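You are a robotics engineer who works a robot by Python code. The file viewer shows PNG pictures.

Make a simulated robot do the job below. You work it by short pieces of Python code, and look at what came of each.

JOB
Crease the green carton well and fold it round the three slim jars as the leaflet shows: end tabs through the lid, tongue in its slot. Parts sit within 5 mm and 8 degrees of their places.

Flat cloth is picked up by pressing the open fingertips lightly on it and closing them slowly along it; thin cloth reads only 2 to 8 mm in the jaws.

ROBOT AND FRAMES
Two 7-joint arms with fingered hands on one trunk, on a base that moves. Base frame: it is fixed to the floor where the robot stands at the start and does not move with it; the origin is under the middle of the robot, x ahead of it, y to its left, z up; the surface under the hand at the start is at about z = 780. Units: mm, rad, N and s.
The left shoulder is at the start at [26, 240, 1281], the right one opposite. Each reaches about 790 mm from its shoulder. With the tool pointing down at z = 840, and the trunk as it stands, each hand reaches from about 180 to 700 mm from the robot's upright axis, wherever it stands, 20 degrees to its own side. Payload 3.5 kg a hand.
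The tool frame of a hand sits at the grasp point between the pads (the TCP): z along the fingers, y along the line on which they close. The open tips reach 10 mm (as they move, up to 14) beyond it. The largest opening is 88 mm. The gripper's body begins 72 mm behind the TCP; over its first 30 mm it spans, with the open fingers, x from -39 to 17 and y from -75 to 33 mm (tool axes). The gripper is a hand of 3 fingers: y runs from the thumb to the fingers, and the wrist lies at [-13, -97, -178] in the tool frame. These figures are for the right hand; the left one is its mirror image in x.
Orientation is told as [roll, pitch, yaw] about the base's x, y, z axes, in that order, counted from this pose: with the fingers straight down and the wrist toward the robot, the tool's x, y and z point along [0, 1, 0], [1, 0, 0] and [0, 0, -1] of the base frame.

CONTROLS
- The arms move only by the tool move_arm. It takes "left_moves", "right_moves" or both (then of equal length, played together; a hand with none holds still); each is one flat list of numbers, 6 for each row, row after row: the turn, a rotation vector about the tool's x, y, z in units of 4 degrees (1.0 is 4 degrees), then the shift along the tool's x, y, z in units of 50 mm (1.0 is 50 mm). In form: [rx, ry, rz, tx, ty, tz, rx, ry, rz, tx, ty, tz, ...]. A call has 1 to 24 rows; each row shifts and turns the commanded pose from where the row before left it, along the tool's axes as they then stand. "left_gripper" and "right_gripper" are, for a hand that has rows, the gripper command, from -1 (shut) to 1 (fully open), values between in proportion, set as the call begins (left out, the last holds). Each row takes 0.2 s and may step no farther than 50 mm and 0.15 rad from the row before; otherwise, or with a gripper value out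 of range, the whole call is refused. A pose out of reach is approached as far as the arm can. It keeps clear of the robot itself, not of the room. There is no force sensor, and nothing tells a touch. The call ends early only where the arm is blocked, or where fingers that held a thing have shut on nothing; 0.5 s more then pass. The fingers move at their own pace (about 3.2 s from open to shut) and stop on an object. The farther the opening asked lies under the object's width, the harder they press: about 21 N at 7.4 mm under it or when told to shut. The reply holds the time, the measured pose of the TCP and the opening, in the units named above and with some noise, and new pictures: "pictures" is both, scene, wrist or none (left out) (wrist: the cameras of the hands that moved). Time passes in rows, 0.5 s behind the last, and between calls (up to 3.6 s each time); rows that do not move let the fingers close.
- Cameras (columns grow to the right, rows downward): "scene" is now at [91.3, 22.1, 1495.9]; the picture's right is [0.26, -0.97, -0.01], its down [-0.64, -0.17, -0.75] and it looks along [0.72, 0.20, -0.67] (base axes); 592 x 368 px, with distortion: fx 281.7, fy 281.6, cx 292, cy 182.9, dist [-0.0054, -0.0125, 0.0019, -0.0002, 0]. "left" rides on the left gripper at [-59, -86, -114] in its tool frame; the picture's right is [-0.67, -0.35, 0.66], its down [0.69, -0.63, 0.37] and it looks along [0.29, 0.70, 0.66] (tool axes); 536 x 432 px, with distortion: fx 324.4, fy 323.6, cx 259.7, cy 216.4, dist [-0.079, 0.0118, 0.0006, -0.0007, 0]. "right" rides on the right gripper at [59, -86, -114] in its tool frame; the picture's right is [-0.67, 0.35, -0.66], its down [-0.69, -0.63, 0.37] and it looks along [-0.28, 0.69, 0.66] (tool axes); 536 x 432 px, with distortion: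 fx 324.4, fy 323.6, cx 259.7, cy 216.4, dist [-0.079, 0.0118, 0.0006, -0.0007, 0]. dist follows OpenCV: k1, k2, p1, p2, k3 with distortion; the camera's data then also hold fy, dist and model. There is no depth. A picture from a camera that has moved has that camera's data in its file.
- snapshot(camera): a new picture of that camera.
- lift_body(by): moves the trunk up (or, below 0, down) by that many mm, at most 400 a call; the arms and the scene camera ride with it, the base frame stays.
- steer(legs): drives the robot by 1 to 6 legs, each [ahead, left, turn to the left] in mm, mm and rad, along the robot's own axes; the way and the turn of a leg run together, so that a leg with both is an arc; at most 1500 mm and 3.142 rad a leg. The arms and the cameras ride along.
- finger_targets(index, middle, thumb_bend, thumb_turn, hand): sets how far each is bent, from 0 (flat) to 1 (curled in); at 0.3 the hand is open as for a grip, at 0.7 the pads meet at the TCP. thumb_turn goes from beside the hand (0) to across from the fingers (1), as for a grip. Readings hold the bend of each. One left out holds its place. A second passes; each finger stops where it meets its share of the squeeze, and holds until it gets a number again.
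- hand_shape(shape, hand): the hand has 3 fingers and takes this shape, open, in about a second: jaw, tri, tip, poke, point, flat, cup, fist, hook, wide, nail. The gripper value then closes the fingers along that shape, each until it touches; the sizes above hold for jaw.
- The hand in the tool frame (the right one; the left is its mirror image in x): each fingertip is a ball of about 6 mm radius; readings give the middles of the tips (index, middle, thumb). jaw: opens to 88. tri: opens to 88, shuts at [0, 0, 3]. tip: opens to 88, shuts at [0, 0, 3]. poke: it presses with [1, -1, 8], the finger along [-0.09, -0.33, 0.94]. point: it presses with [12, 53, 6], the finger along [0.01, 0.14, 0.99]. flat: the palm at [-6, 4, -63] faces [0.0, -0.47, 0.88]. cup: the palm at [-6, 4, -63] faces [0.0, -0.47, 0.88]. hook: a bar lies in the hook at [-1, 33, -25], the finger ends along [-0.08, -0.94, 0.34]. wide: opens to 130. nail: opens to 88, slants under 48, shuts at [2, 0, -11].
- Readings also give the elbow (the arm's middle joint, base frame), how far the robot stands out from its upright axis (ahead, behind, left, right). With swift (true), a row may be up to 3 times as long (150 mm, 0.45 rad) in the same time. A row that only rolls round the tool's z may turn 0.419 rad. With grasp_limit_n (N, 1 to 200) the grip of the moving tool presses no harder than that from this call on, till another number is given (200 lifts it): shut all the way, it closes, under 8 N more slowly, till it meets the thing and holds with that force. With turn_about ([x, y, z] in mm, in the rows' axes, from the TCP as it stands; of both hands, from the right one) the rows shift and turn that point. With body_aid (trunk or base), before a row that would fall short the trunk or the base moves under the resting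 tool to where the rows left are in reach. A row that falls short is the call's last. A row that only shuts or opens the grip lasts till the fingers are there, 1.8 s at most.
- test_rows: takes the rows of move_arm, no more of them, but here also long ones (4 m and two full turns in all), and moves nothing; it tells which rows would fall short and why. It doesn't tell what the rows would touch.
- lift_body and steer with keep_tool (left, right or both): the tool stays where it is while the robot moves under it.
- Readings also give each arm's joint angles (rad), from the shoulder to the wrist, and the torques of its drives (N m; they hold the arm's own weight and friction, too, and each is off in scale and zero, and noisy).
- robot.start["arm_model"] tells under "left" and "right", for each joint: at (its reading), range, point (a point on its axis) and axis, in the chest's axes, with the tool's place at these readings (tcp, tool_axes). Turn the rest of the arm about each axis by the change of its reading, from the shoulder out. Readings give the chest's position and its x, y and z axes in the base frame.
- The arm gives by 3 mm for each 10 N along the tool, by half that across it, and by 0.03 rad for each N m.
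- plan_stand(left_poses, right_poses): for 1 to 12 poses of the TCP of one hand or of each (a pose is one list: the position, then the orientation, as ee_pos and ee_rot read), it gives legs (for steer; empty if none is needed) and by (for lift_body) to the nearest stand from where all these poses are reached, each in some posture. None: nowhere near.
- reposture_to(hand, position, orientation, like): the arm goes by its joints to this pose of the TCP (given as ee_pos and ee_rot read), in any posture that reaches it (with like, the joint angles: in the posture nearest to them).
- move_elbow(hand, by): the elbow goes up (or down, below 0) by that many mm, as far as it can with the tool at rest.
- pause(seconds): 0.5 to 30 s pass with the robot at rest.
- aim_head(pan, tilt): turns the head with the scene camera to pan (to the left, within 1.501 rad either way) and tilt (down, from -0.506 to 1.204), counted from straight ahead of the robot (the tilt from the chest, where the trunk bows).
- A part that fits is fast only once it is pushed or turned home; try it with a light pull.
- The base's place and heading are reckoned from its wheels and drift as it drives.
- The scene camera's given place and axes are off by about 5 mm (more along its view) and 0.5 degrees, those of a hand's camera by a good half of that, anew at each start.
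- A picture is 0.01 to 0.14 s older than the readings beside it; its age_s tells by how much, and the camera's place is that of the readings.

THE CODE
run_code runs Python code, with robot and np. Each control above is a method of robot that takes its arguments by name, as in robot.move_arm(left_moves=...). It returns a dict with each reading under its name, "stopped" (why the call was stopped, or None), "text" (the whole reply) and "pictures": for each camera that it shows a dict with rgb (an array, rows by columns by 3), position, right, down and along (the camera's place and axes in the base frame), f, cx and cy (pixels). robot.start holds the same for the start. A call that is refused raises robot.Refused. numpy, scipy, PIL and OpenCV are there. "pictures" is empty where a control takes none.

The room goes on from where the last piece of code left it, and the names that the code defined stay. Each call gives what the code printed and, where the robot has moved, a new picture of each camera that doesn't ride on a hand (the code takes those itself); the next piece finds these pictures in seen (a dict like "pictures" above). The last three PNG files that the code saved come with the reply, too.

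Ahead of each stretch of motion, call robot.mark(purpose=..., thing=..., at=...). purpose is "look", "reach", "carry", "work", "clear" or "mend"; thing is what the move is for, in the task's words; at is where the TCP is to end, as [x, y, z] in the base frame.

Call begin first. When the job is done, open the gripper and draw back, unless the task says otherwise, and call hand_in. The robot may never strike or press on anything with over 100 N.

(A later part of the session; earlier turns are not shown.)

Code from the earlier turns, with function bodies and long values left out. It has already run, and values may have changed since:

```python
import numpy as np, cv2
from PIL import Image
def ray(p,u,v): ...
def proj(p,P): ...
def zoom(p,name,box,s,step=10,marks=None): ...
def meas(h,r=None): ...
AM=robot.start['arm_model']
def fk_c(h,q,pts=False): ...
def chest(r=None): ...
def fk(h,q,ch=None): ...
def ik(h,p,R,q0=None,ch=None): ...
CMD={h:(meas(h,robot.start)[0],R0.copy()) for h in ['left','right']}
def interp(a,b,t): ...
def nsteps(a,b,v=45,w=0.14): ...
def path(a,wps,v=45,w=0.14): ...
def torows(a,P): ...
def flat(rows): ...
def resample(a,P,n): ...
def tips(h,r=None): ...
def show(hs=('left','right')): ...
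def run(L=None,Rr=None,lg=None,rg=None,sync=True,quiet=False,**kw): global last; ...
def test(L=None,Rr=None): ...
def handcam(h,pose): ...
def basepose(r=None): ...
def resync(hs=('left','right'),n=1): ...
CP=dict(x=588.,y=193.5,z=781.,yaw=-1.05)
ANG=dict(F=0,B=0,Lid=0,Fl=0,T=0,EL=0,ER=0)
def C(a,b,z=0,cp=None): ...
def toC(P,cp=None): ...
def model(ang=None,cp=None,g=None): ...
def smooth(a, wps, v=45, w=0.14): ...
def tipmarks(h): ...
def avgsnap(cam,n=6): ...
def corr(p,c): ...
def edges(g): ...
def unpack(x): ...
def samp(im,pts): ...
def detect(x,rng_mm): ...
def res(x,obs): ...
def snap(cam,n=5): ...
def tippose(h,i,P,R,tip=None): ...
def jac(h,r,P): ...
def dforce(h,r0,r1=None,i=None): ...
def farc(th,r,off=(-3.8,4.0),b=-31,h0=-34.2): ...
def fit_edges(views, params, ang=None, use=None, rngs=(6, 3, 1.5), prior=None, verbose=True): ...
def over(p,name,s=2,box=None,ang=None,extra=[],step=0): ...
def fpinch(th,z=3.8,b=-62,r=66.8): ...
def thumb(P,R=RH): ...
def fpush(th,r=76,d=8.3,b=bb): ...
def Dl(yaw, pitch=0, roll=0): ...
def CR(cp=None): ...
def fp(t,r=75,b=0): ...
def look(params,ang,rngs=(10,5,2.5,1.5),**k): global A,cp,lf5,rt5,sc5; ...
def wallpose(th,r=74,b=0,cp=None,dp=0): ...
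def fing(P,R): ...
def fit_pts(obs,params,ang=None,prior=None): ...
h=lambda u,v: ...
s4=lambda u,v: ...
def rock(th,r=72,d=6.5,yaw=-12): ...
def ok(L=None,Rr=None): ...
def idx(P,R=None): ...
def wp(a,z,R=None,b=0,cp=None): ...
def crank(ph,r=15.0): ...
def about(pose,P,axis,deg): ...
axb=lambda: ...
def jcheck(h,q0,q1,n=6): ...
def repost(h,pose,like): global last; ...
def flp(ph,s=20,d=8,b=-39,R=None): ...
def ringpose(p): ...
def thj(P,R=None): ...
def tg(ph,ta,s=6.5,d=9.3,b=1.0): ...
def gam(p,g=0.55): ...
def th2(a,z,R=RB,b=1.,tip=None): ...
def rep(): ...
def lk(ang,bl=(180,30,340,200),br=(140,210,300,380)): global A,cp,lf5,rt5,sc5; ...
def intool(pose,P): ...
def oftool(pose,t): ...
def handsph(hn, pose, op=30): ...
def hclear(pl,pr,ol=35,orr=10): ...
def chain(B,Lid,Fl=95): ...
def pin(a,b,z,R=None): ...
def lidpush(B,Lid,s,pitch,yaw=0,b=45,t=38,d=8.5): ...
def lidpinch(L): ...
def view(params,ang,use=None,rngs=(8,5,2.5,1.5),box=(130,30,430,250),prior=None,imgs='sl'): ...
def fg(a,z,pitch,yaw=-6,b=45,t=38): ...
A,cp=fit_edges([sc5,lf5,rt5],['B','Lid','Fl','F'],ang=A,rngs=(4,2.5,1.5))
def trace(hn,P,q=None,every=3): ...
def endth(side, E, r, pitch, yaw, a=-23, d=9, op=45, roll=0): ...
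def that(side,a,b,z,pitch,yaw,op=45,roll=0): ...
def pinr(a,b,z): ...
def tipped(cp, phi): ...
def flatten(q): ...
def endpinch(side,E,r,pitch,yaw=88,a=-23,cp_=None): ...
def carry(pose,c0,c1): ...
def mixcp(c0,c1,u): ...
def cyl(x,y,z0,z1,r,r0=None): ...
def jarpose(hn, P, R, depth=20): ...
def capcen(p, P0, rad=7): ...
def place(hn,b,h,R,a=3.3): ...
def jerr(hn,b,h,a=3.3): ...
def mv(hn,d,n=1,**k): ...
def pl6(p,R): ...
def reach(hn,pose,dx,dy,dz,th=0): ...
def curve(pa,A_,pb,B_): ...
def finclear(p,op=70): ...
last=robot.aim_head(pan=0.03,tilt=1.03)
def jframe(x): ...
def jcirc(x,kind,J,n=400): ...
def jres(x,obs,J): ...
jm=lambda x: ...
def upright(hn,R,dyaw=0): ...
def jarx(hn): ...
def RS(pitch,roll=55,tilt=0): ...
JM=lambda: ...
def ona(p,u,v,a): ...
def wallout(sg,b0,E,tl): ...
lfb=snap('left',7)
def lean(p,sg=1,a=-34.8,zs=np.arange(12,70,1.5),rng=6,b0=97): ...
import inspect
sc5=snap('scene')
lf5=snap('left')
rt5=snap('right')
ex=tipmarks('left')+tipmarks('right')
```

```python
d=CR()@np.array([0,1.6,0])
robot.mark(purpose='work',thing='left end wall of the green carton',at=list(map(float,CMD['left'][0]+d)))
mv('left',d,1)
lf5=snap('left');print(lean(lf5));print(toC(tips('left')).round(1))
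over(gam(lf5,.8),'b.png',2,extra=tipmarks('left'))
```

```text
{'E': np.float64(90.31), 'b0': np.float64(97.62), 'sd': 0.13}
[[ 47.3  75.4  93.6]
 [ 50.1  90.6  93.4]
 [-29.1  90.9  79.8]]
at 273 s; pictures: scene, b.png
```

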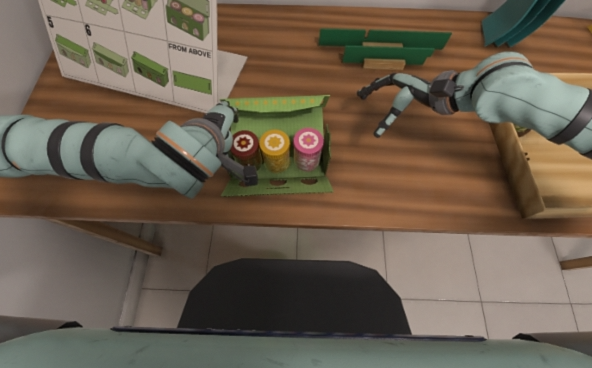

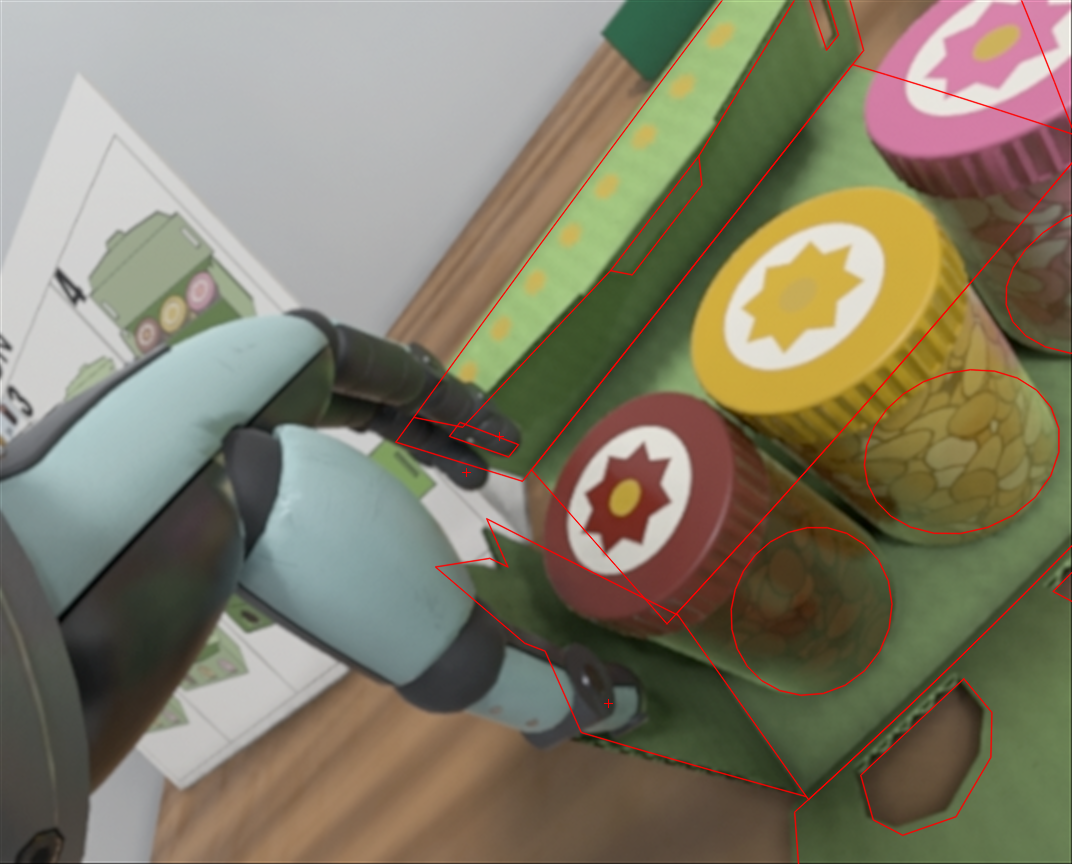

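```python
ANG.update(EL=90.3)
print(np.array(AM['left']['range']).round(2).tolist());print(last['left_joint angles']);print([k for k in last.keys()])
def lth(a,b,z,pitch,yaw,t=20,roll=0,tz=3): return tippose('left',2,C(a,b,z),Dl(CP['yaw']+yaw,pitch,roll),[0,-t,tz])
for yaw in (-20,-30,-45,-60):
    for pitch in (-30,-40,-50,-60):
        P=path(CMD['left'],[lth(-40,60,100,pitch,yaw)])
        q=np.array(last['left_joint angles'])
        for p in P: q,e=ik('left',p[0],p[1],q)
        print(yaw,pitch,q.round(2),round(e,1),'wrist',toC(oftool(P[-1],[13,-97,-178])).round(),'cam',toC(oftool(P[-1],[-59,-86,-114])).round())
print(last['text'])
```

```text
[[-1.15, 2.97], [-0.4, 2.57], [-2.57, 2.57], [0.03, 2.51], [-2.86, 2.86], [-2.86, 2.86], [-3.0, 3.0]]
[0.995, 0.922, -1.262, 2.431, 0.902, -2.044, 2.232]
['stopped', 'text', 'time_s', 'left_ee_pos', 'left_ee_rot', 'left_opening', 'left_shape', 'left_bend', 'left_fingertips', 'left_joint angles', 'left_joint torques', 'left_elbow', 'right_ee_pos', 'right_ee_rot', 'right_opening', 'right_shape', 'right_bend', 'right_fingertips', 'right_joint angles', 'right_joint torques', 'right_elbow', "left joints allow a turn about the tool's z of", 'trunk travel left (down, up)', 'robot x, y, heading', 'stands out', 'chest position', 'chest axes', 'head pan, tilt', 'pictures']
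-20 -30 [-0.38 -0.38 -0.39  2.49  0.3  -1.15 -0.2 ] 4.5 wrist [-183.  126.  218.] cam [-169.   44.  168.]
-20 -40 [-0.33  0.03 -0.48  2.49  0.06 -0.82  0.2 ] 0.0 wrist [-200.  132.  189.] cam [-178.   48.  147.]
-20 -50 [-0.01  0.63 -0.83  2.45 -0.68 -0.95  1.4 ] 0.0 wrist [-212.  137.  157.] cam [-184.   50.  125.]
-20 -60 [ 0.26  0.84 -1.18  2.36 -0.95 -1.29  1.97] 0.0 wrist [-219.  139.  124.] cam [-186.   50.  101.]
-30 -30 [-0.29 -0.38 -0.23  2.49  0.64 -1.35 -0.31] 5.3 wrist [-170.  150.  218.] cam [-170.   67.  168.]
-30 -40 [-0.36 -0.15 -0.28  2.49  0.67 -0.97 -0.35] 0.0 wrist [-185.  159.  189.] cam [-178.   72.  147.]
-30 -50 [-0.2   0.48 -0.54  2.44 -0.25 -0.49  0.69] 0.0 wrist [-196.  165.  157.] cam [-184.   75.  125.]
-30 -60 [-0.11  0.69 -0.72  2.35 -1.19 -0.53  1.72] 0.0 wrist [-203.  169.  124.] cam [-186.   76.  101.]
-45 -30 [-0.02  0.37 -0.32  2.48  0.83 -1.19  0.2 ] 0.0 wrist [-142.  180.  218.] cam [-164.  100.  168.]
-45 -40 [-0.11  0.47 -0.35  2.45  0.75 -0.78  0.05] 0.0 wrist [-155.  193.  189.] cam [-171.  107.  147.]
-45 -50 [-0.07  0.74 -0.53  2.39  0.09 -0.3   0.56] 0.0 wrist [-164.  202.  157.] cam [-175.  112.  125.]
-45 -60 [-0.16  0.65 -0.48  2.3  -0.44  0.03  0.82] 0.0 wrist [-169.  207.  124.] cam [-177.  113.  101.]
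-60 -30 [ 0.52  1.17 -0.88  2.42  0.51 -0.52  0.78] 0.0 wrist [-107.  203.  218.] cam [-149.  131.  168.]
-60 -40 [ 0.33  1.12 -0.78  2.37  0.26 -0.27  0.75] 0.0 wrist [-116.  218.  189.] cam [-154.  139.  147.]
-60 -50 [ 0.16  1.03 -0.67  2.3  -0.08 -0.01  0.83] 0.0 wrist [-123.  229.  157.] cam [-157.  145.  125.]
-60 -60 [-0.    0.85 -0.52  2.2  -0.42  0.27  0.9 ] 0.0 wrist [-126.  236.  124.] cam [-158.  147.  101.]
time_s: 273.2
left_ee_pos: [546.9, 321.6, 870.6]
left_ee_rot: [0.054, -0.184, -0.076]
left_opening: 65.1
left_shape: jaw
left_bend: [0.4, 0.4, 0.41, 0.99]
left_fingertips: [[-5.7, 38.6, 3.0], [9.7, 39.4, 4.2], [0.1, -40.4, 2.7]]
left_joint angles: [0.995, 0.922, -1.262, 2.431, 0.902, -2.044, 2.232]
left_joint torques: [12.91, 4.73, 3.47, 1.52, -0.29, -0.15, -0.02]
left_elbow: [427.1, 620.9, 1035.9]
right_ee_pos: [594.2, 60.5, 885.3]
right_ee_rot: [0.74, 0.126, 0.169]
right_opening: 87.6
right_shape: jaw
right_bend: [0.3, 0.3, 0.3, 0.97]
right_fingertips: [[5.1, 49.9, 2.5], [-9.8, 50.4, 2.2], [-0.1, -50.6, 1.3]]
right_joint angles: [0.77, 1.196, -0.874, 2.042, 1.44, -0.716, 1.236]
right_joint torques: [8.8, 6.65, 5.71, 1.61, 0.03, 0.45, -0.01]
right_elbow: [346.2, -292.2, 1063.3]
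left joints allow a turn about the tool's z of: [1.396, -0.349]
trunk travel left (down, up): [-224.0, 231.0]
robot x, y, heading: [141.7, 199.7, -0.014]
stands out: [527.0, 261.0, 485.0, 559.0]
chest position: [154.6, 201.1, 1147.9]
chest axes: [[0.9896, -0.0137, -0.1431], [0.0139, 0.9999, 0.0004], [0.143, -0.0024, 0.9897]]
head pan, tilt: [0.028, 1.031]
at 273 s; pictures: none, as the robot has not moved
```

```python
print(robot.start['chest position'],robot.start['chest axes'],robot.start['robot x, y, heading'] if 'robot x, y, heading' in robot.start else '')
for up in (60,90):
  sh=np.array([up*0.1,0,-up])
  print('up',up)
  for yaw,pitch in ((-10,-45),(-20,-45),(-30,-45),(-40,-45),(-20,-20),(-30,-20),(-20,-5)):
        P=path(CMD['left'],[(lth(-40,60,100,pitch,yaw)[0]+sh,lth(-40,60,100,pitch,yaw)[1])])
        q=np.array(last['left_joint angles'])
        for p in P: q,e=ik('left',p[0],p[1],q)
        print(yaw,pitch,q.round(2),round(e,1),'wrist',toC(oftool(P[-1],[13,-97,-178])-sh).round(),'cam',toC(oftool(P[-1],[-59,-86,-114])-sh).round())
  for nm,W in (('a',(C(55,-110,35),RS(-12,55))),('b',(C(55,-100,30),RS(14,55))),('c',(C(0,-88,50),RS(0,55)))):
        P=path(CMD['right'],[(W[0]+sh,W[1])]);q=np.array(last['right_joint angles'])
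        for p in P: q,e=ik('right',p[0],p[1],q)
        print(nm,q.round(2),round(e,1),'wrist',toC(oftool(W,[-13,-97,-178])).round(),'cam',toC(oftool(W,[59,-86,-114])).round())
```

```text
[-19.6, 0.3, 1280.4] [[0.9996, 0.0, -0.0295], [0.0, 1.0, 0.0005], [0.0295, -0.0005, 0.9996]] [-1.2, 1.7, 0.003]
up 60
-10 -45 [ 0.86  0.76 -1.76  2.27 -0.08 -2.18  2.55] 0.0 wrist [-217.  104.  174.] cam [-178.   24.  136.]
-20 -45 [ 0.89  0.87 -1.78  2.3  -0.31 -1.86  2.43] 0.0 wrist [-207.  135.  174.] cam [-182.   49.  136.]
-30 -45 [ 0.91  0.98 -1.8   2.3  -0.51 -1.55  2.36] 0.0 wrist [-191.  162.  174.] cam [-182.   74.  136.]
-40 -45 [ 0.91  1.07 -1.77  2.28 -0.72 -1.23  2.34] 0.0 wrist [-171.  187.  174.] cam [-177.   98.  136.]
-20 -20 [ 0.95  0.92 -1.52  2.4   0.31 -1.69  2.13] 0.0 wrist [-162.  118.  244.] cam [-156.   39.  187.]
-30 -20 [ 0.97  1.01 -1.54  2.4   0.2  -1.4   1.96] 0.0 wrist [-150.  138.  244.] cam [-158.   60.  187.]
-20 -5 [ 0.99  0.9  -1.37  2.35  0.74 -1.67  1.97] 0.0 wrist [-122.  104.  274.] cam [-132.   31.  211.]
a [ 0.26  0.56 -0.64  1.73  0.54 -0.35  1.24] 0.0 wrist [ -77. -244.  113.] cam [ -53. -153.  137.]
b [ 0.62  0.72 -0.89  1.51  1.76 -0.55  0.5 ] 0.0 wrist [   4. -268.  132.] cam [  -1. -174.  154.]
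c [ 0.32  0.71 -0.77  1.9   0.74 -0.46  1.28] 0.0 wrist [ -97. -241.  141.] cam [ -86. -148.  164.]
up 90
-10 -45 [ 0.81  0.73 -1.75  2.17 -0.18 -2.08  2.54] 0.0 wrist [-217.  104.  174.] cam [-178.   24.  136.]
-20 -45 [ 0.86  0.83 -1.81  2.19 -0.36 -1.82  2.48] 0.0 wrist [-207.  135.  174.] cam [-182.   49.  136.]
-30 -45 [ 0.89  0.93 -1.83  2.19 -0.56 -1.54  2.43] 0.0 wrist [-191.  162.  174.] cam [-182.   74.  136.]
-40 -45 [ 0.89  1.02 -1.8   2.17 -0.78 -1.24  2.41] 0.0 wrist [-171.  187.  174.] cam [-177.   98.  136.]
-20 -20 [ 0.93  0.89 -1.58  2.31  0.22 -1.62  2.15] 0.0 wrist [-162.  118.  244.] cam [-156.   39.  187.]
-30 -20 [ 0.95  0.97 -1.6   2.31  0.1  -1.34  1.99] 0.0 wrist [-150.  138.  244.] cam [-158.   60.  187.]
-20 -5 [ 0.97  0.88 -1.43  2.27  0.63 -1.58  1.96] 0.0 wrist [-122.  104.  274.] cam [-132.   31.  211.]
a [ 0.28  0.53 -0.67  1.61  0.56 -0.24  1.15] 0.0 wrist [ -77. -244.  113.] cam [ -53. -153.  137.]
b [ 0.59  0.64 -0.85  1.39  1.85 -0.58  0.34] 0.0 wrist [   4. -268.  132.] cam [  -1. -174.  154.]
c [ 0.33  0.69 -0.82  1.79  0.76 -0.35  1.18] 0.0 wrist [ -97. -241.  141.] cam [ -86. -148.  164.]
at 273 s; pictures: none, as the robot has not moved
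```

```python
d=CR()@np.array([-2,-3,14.])
robot.mark(purpose='clear',thing='left end wall of the green carton',at=list(map(float,CMD['left'][0]+d+[0,0,60])))
mv('left',d,1)
last=robot.lift_body(by=60);print(last['stopped'],last['chest position'],last['chest axes'])
old={h:CMD[h] for h in CMD};resync()
for h in CMD: print(h,CMD[h][0]-old[h][0])
robot.mark(purpose='reach',thing='right end wall of the green carton',at=list(map(float,C(55,-110,35))))
last=robot.hand_shape(shape='wide',hand='right');print(last['stopped'],last['right_fingertips'],last['right_opening'],last['right_bend'])
view(['x','y','yaw','F','B','EL','ER'],dict(ANG),imgs='slr',rngs=(4,2.5,1.5))
```

```text
None [135.0, 200.0, 1208.9] [[0.9967, -0.0138, -0.0799], [0.0139, 0.9999, 0.0007], [0.0799, -0.0018, 0.9968]]
left [ 1.21  0.73 59.55]
right [ 1.44  0.11 58.9 ]
None [[4.6, 68.9, -9.8], [-8.4, 70.3, -10.2], [0.3, -72.0, -13.0]] 127.2 [0.15, 0.16, 0.0, 1.0]
[63, 39, 49] 26.1 {'x': (542.63, 0.39), 'y': (235.49, 0.36), 'yaw': (2.68, 0.07), 'F': (46.62, 0.34), 'B': (20.63, 0.2), 'EL': (89.35, 0.17), 'ER': (88.4, 0.26)}
t 276.0
at 276 s; pictures: scene, a.png, b.png, c.png
```

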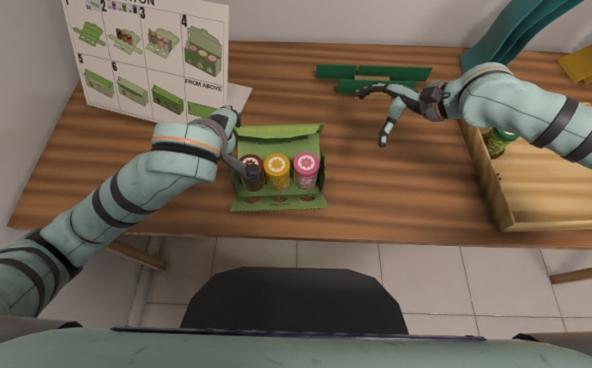

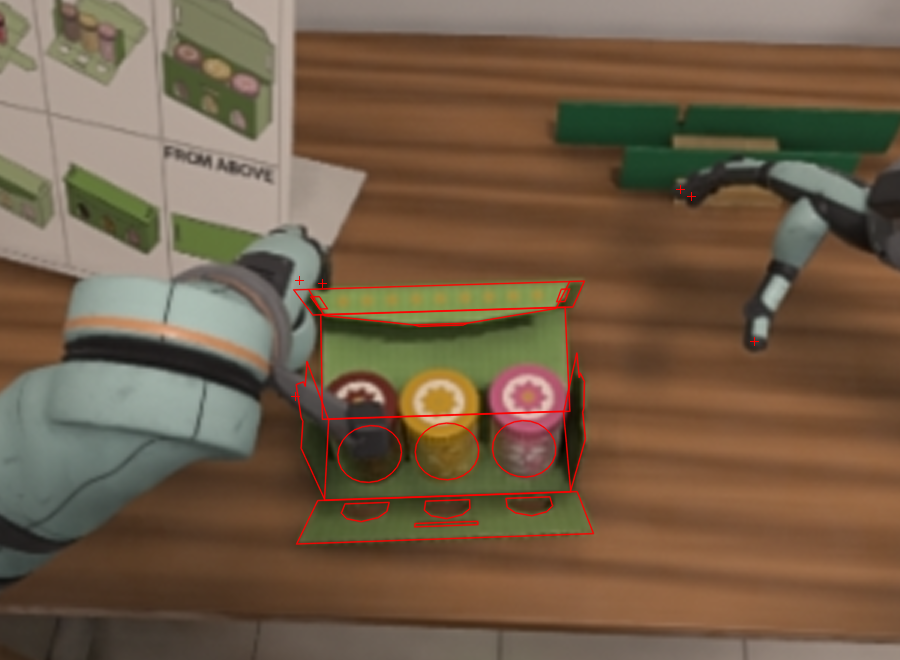

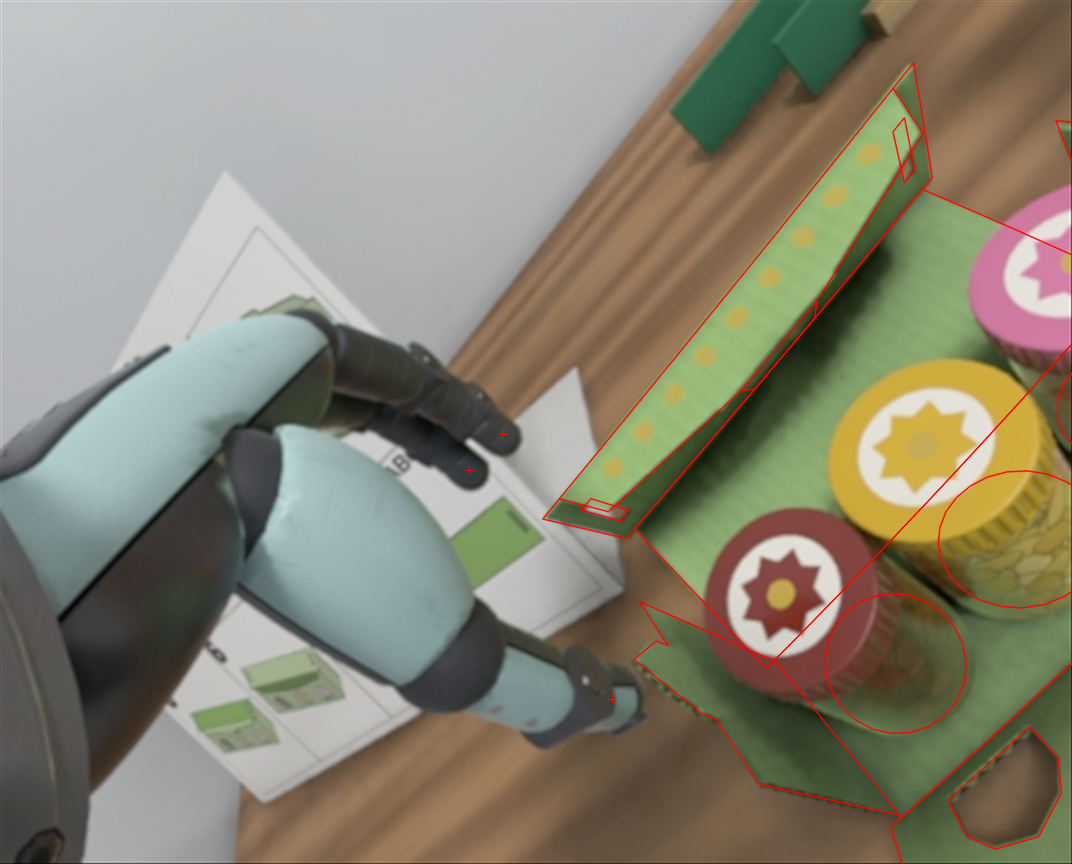

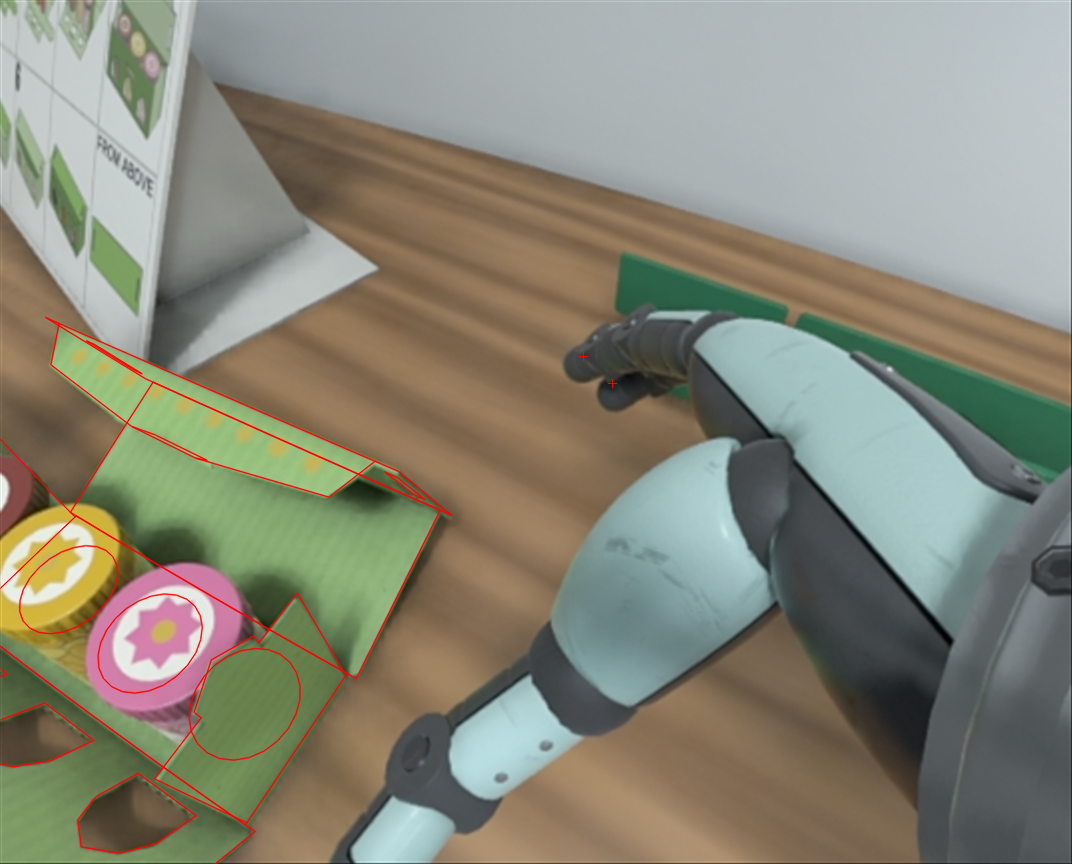

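```python
CP.update(cp);ANG.update(F=47,B=20.6)
print(lean(lf5))
zoom(gam(lf5,.7),'a.png',(305,290,415,415),8,10,[wallout(1,95.8,90,26)])
zoom(gam(lf5,.7),'b.png',(262,230,330,280),14,10,None)
zoom(gam(sc5,.7),'c.png',(220,115,335,205),9,10,[wallout(1,95.8,90,26),wallout(-1,95.8,90,18)])
```

```text
{'E': np.float64(90.22), 'b0': np.float64(98.66), 'sd': 0.06}
at 276 s; pictures: a.png, b.png, c.png
```

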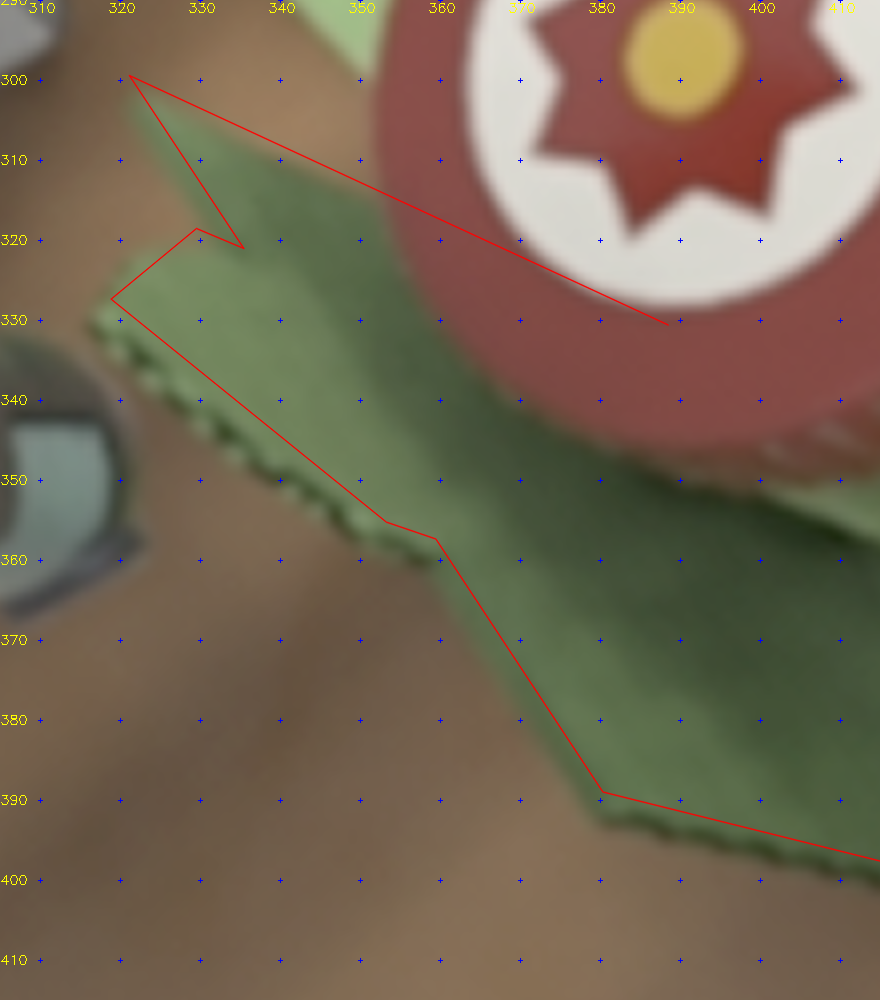

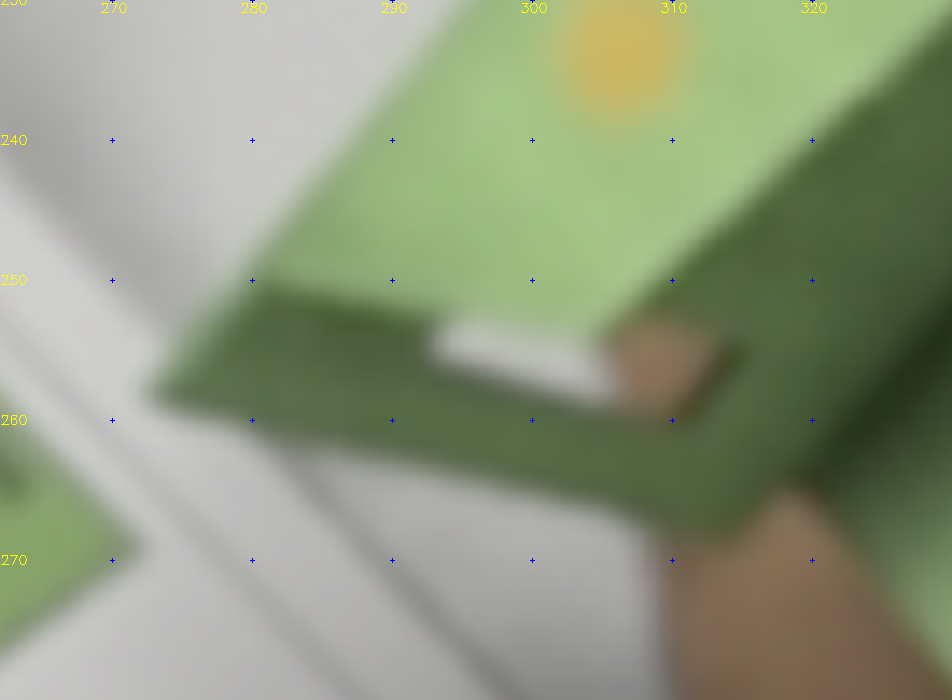

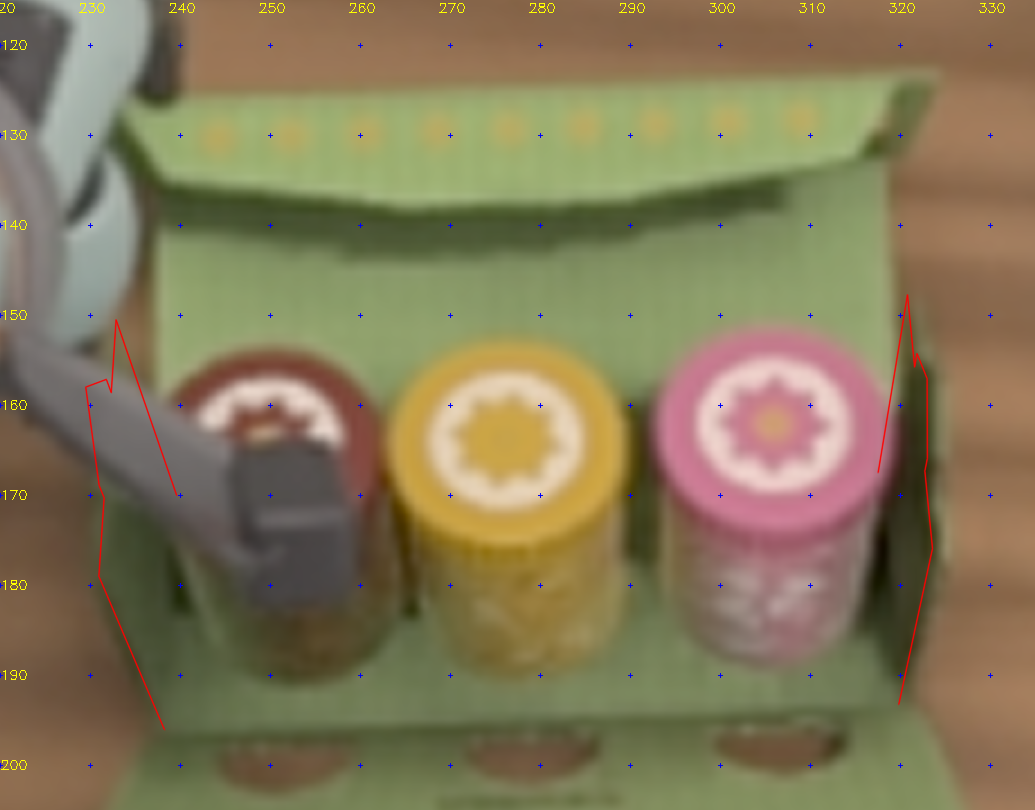

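```python
robot.mark(purpose='reach',thing='lid flap of the green carton',at=list(map(float,C(-75,75,120))))
last=robot.finger_targets(index=0.3,middle=0.3,thumb_bend=0.76,hand='left');print(last['stopped'],last['left_fingertips'],last['left_opening'],last['left_bend'],last['left_shape'])
lf5=snap('left');sc5=snap('scene')
pl=meas('left')
grid=[np.array([oftool(pl,[0,y,z])]) for y in range(-60,21,10) for z in range(-60,21,10)]
zoom(gam(lf5,.7),'a.png',(170,190,370,390),5,0,grid+[np.array([oftool(pl,[0,0,-10]),oftool(pl,[0,0,0]),oftool(pl,[0,20,0])])])
zoom(gam(sc5,.7),'c.png',(170,95,300,205),8,0,tipmarks('left'))
```

```text
None [[-5.0, 47.8, 2.1], [9.3, 50.4, 3.1], [-5.2, 2.0, -1.5]] 30.9 [0.33, 0.3, 0.78, 1.0] fingers
at 277 s; pictures: scene, a.png, c.png
```

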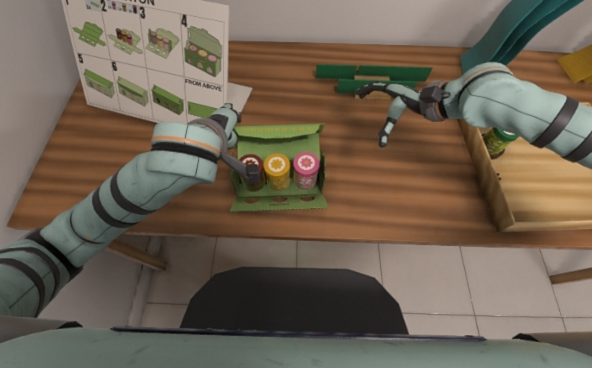

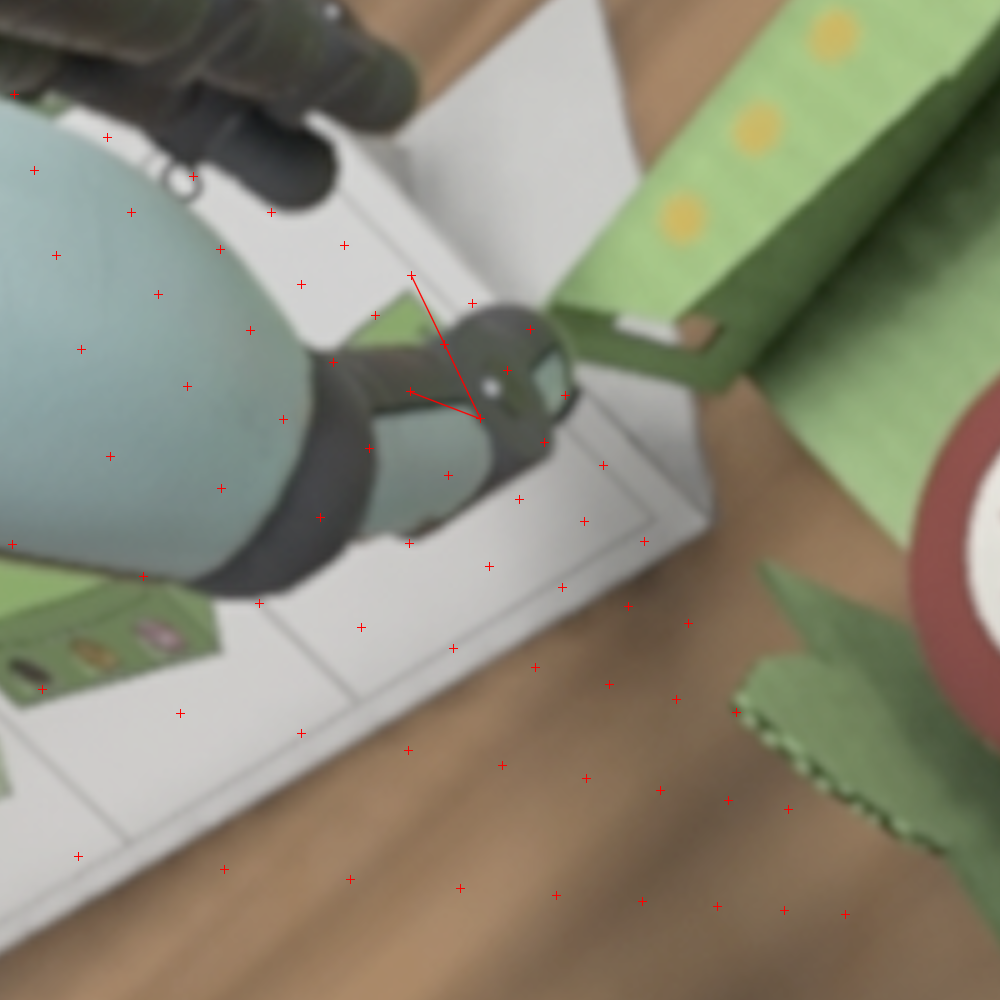

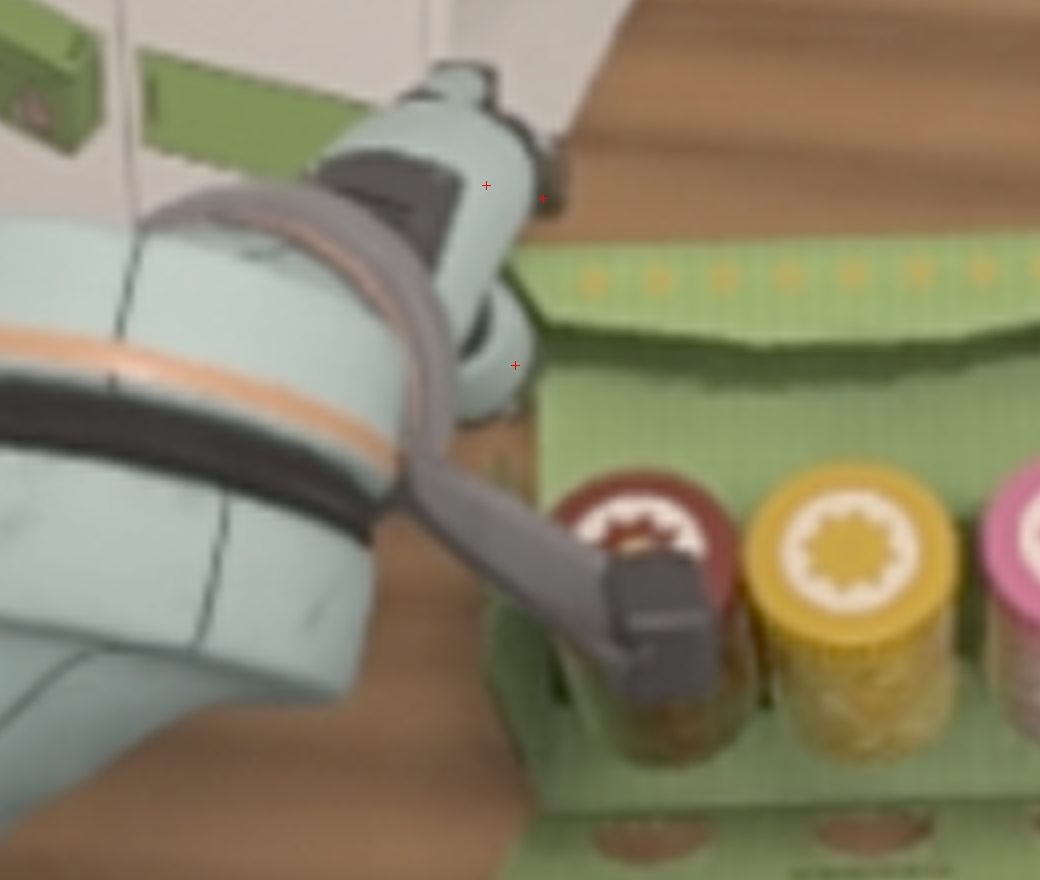

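```python
def ontoolx(p,pose,u,v,x):
    o=intool(pose,np.array(p['position']));d=pose[1].T@ray(p,u,v);return o+d*(x-o[0])/d[0]
for nm,(u,v),x in (('IP screw',(490,387),-10),('collar',(335,480),-3),('tip',(512,365),-5.2),('back of IP',(545,460),-5),('back mid',(430,530),-4),('collar back',(290,592),-3)):
    print(nm,ontoolx(lf5,pl,170+u/5,190+v/5,x).round(1))
TL=np.array(last['left_fingertips'][2]);TW=np.array(last['right_fingertips'])
def lth(a,b,z,pitch,yaw=-45,roll=0): return tippose('left',2,C(a,b,z),Dl(CP['yaw']+yaw,pitch,roll),TL)
def rth(a,b,z,R): return tippose('right',2,C(a,b,z),R,TW[2])
def rfi(a,b,z,R): return tippose('right',0,C(a,b,z),R,TW[0])
def rinfo(p): print('   tips',toC(TW@p[1].T+p[0]).round().tolist(),'wrist',toC(oftool(p,[-13,-97,-178])).round(),'cam',toC(oftool(p,[59,-86,-114])).round())
LW=lth(-62,72,104,-52)
PL=smooth(CMD['left'],[lth(-40,80,140,-30,-25),LW],v=35,w=0.12)
trace('left',PL,every=2)
for p in PL[1::2]+[PL[-1]]: print(toC(oftool(p,TL)).round(),'cam',oftool(p,[-59,-86,-114]).round(),'wrist',oftool(p,[13,-97,-178]).round())
RP=rth(-14,-111,64,RS(-8,55));rinfo(RP)
PR=smooth(CMD['right'],[rth(-14,-135,85,RS(-4,52)),RP],v=25)
trace('right',PR,every=2);print(len(PL),len(PR))
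test(L=PL);test(Rr=PR)
```

```text
IP screw [-10.   -9.8 -14.7]
collar [ -3.  -18.9 -30.7]
tip [-5.2  2.9  0.9]
back of IP [-5.  -9.8 -1.6]
back mid [ -4.  -22.4 -22.8]
collar back [ -3.  -31.3 -40.2]
0 [ 0.41  0.66 -0.77  2.43  0.6  -1.92  1.57] 0.0 0.23
2 [ 0.33  0.86 -0.9   2.49  0.23 -1.48  1.51] 0.0 0.22
4 [ 0.23  1.   -0.98  2.44 -0.2  -1.05  1.55] 0.0 0.22
6 [ 0.11  1.02 -0.95  2.32 -0.75 -0.66  1.74] 0.0 0.29
8 [ 0.14  1.03 -1.05  2.14 -1.52 -0.58  2.42] 0.0 0.41
[-19.  79. 154.] cam [ 391.  285. 1011.] wrist [ 375.  361. 1069.]
[-38.  80. 142.] cam [360. 310. 980.] wrist [ 348.  392. 1031.]
[-50.  79. 128.] cam [342. 334. 945.] wrist [336. 421. 987.]
[-60.  75. 113.] cam [334. 353. 906.] wrist [336. 444. 940.]
[-62.  72. 104.] cam [336. 361. 885.] wrist [342. 453. 915.]
   tips [[128.0, -124.0, 79.0], [128.0, -131.0, 67.0], [-14.0, -111.0, 64.0]] wrist [ -62. -250.  145.] cam [ -42. -158.  168.]
0 [ 0.68  1.07 -0.9   1.91  1.34 -0.63  1.19] 0.0 0.15
2 [ 0.5   0.87 -0.8   1.84  1.01 -0.52  1.25] 0.0 0.16
4 [ 0.33  0.62 -0.69  1.74  0.73 -0.42  1.23] 0.0 0.14
9 5
every row is in reach
left fingertips at the last pose, as now bent (base frame): [[500.0, 283.0, 919.0], [512.0, 293.0, 920.0], [477.0, 304.0, 884.0]]
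every row is in reach
right fingertips at the last pose, as now bent (base frame): [[675.0, 118.0, 860.0], [676.0, 110.0, 848.0], [534.0, 123.0, 845.0]]
at 277 s; pictures: scene
```

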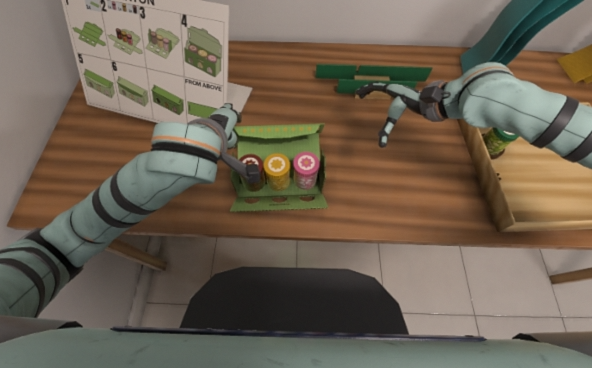

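```python
PL=smooth(CMD['left'],[lth(-32,74,135,-28,-27),LW],v=35,w=0.12)
PR=smooth(CMD['right'],[rth(-14,-135,85,RS(-4,50)),rth(-14,-110,64,RS(-8,52))],v=25)
ok(PL,PR)
robot.mark(purpose='reach',thing='right end wall of the green carton',at=list(map(float,PR[-1][0])))
run(L=PL,Rr=PR)
print(toC(tips('left')).round(1),toC(tips('right')).round(1),last['left_shape'],last['right_shape'])
lf5=snap('left');rt5=snap('right');sc5=snap('scene');ex=tipmarks('left')+tipmarks('right')
over(sc5,'a.png',3,(130,50,430,270),extra=ex);over(gam(lf5,.8),'b.png',2,extra=ex);over(gam(rt5,.8),'c.png',2,extra=ex)
```

```text
left pos [479.5 308.  883.8] err [-1.3 -0.4  1.5] rpy [ -0.2 -51.9 -42. ] rerr 0.22 open 31.8 
   q [-0.11, 0.857, -0.721, 2.138, -1.897, -0.257, 2.506] tau [1.94, 5.21, 2.07, 3.96, 0.08, -0.35, -0.01] elbow [151.5, 654.1, 996.8]
right pos [606.1 130.4 842. ] err [-0.61 -0.03 -0.81] rpy [52.1 -4.6 -3.6] rerr 0.37 open 129.2 
   q [0.347, 0.639, -0.714, 1.77, 0.648, -0.489, 1.333] tau [7.37, 3.79, 4.47, 4.21, -0.1, 0.4, 0.0] elbow [273.0, -197.8, 969.4]
[[-40.8  49.2 140.9]
 [-29.3  58.4 140.7]
 [-63.3  71.7 105.5]] [[ 127.2 -122.1   78.2]
 [ 127.3 -129.4   66.9]
 [ -14.6 -110.1   63.6]] fingers wide
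at 280 s; pictures: scene, a.png, b.png, c.png
```

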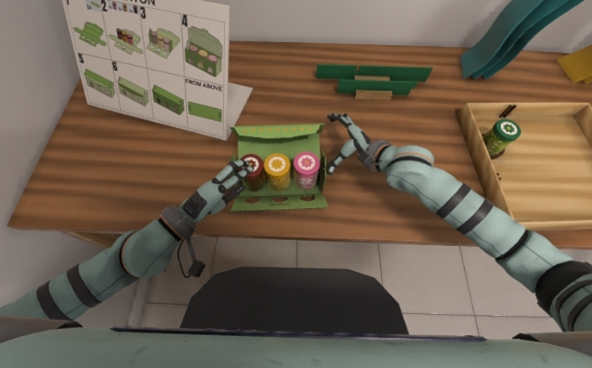

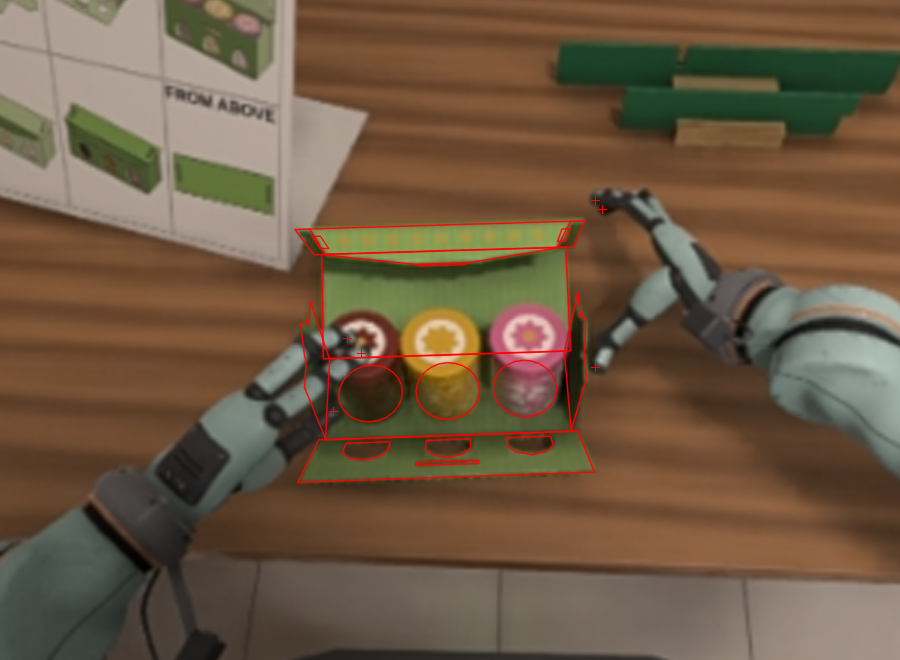

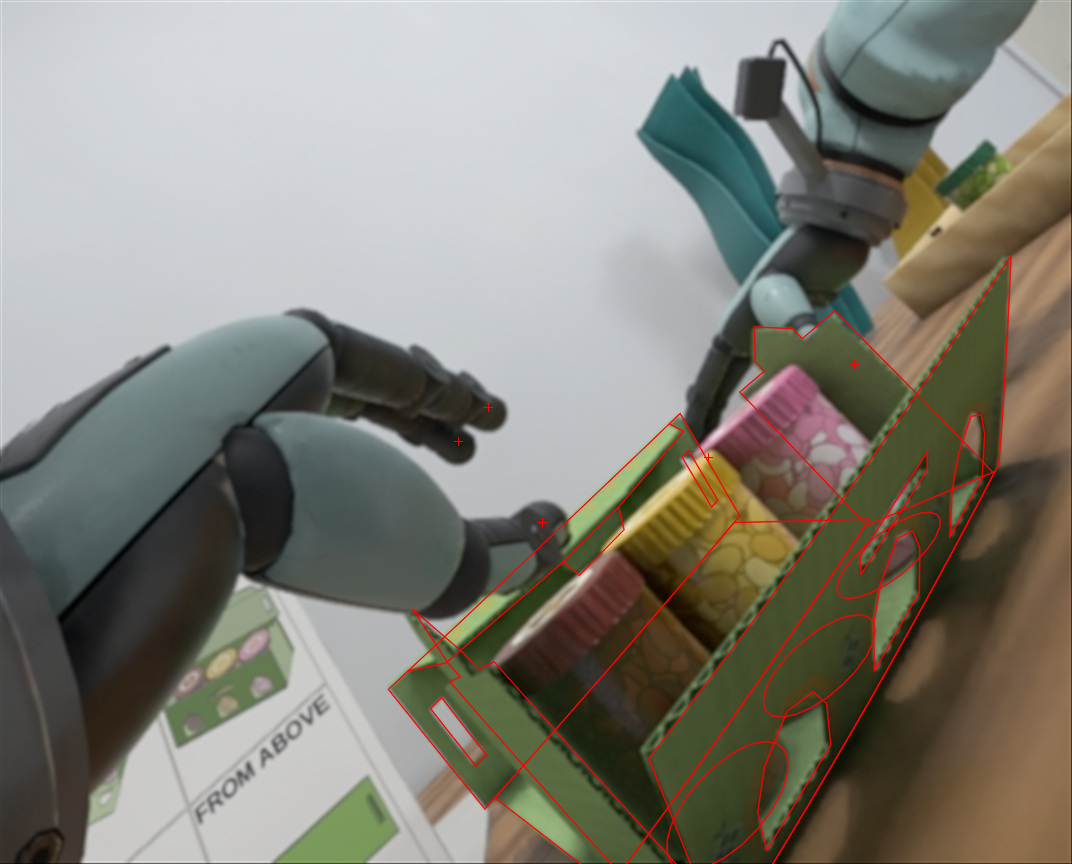

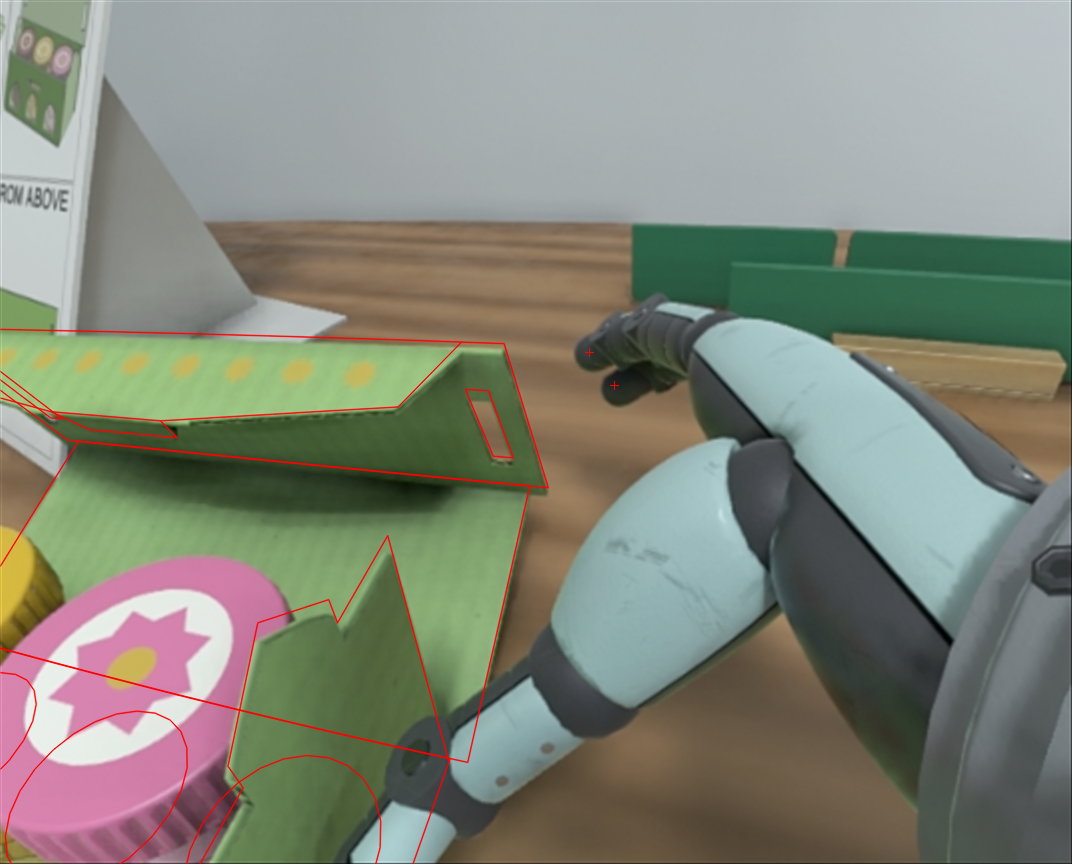

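```python
rtA=rt5;lfA=lf5;scA=sc5
d=CR()@np.array([0,10.0,0])
robot.mark(purpose='work',thing='right end wall of the green carton',at=list(map(float,CMD['right'][0]+d)))
mv('right',d,2)
print(toC(tips('right')).round(1))
lf5=snap('left');rt5=snap('right');sc5=snap('scene')
def tabview(p,name):
    c=proj(p,np.array([C(0,-96,100)]))[0]
    zoom(gam(p,.8),name,(c[0]-55,c[1]-55,c[0]+85,c[1]+85),6,10,[wallout(-1,96.3,90,18)])
tabview(rtA,'a.png');tabview(rt5,'b.png')
Image.fromarray(np.hstack([zoom(gam(p,.7),None,(295,135,345,205),10,0,[wallout(-1,96.3,90,18)]) for p in (scA,sc5)])).save('c.png')
```

```text
[[ 127.7 -112.1   80.3]
 [ 127.9 -119.4   69. ]
 [ -14.   -99.9   65.3]]
at 281 s; pictures: scene, a.png, b.png, c.png
```

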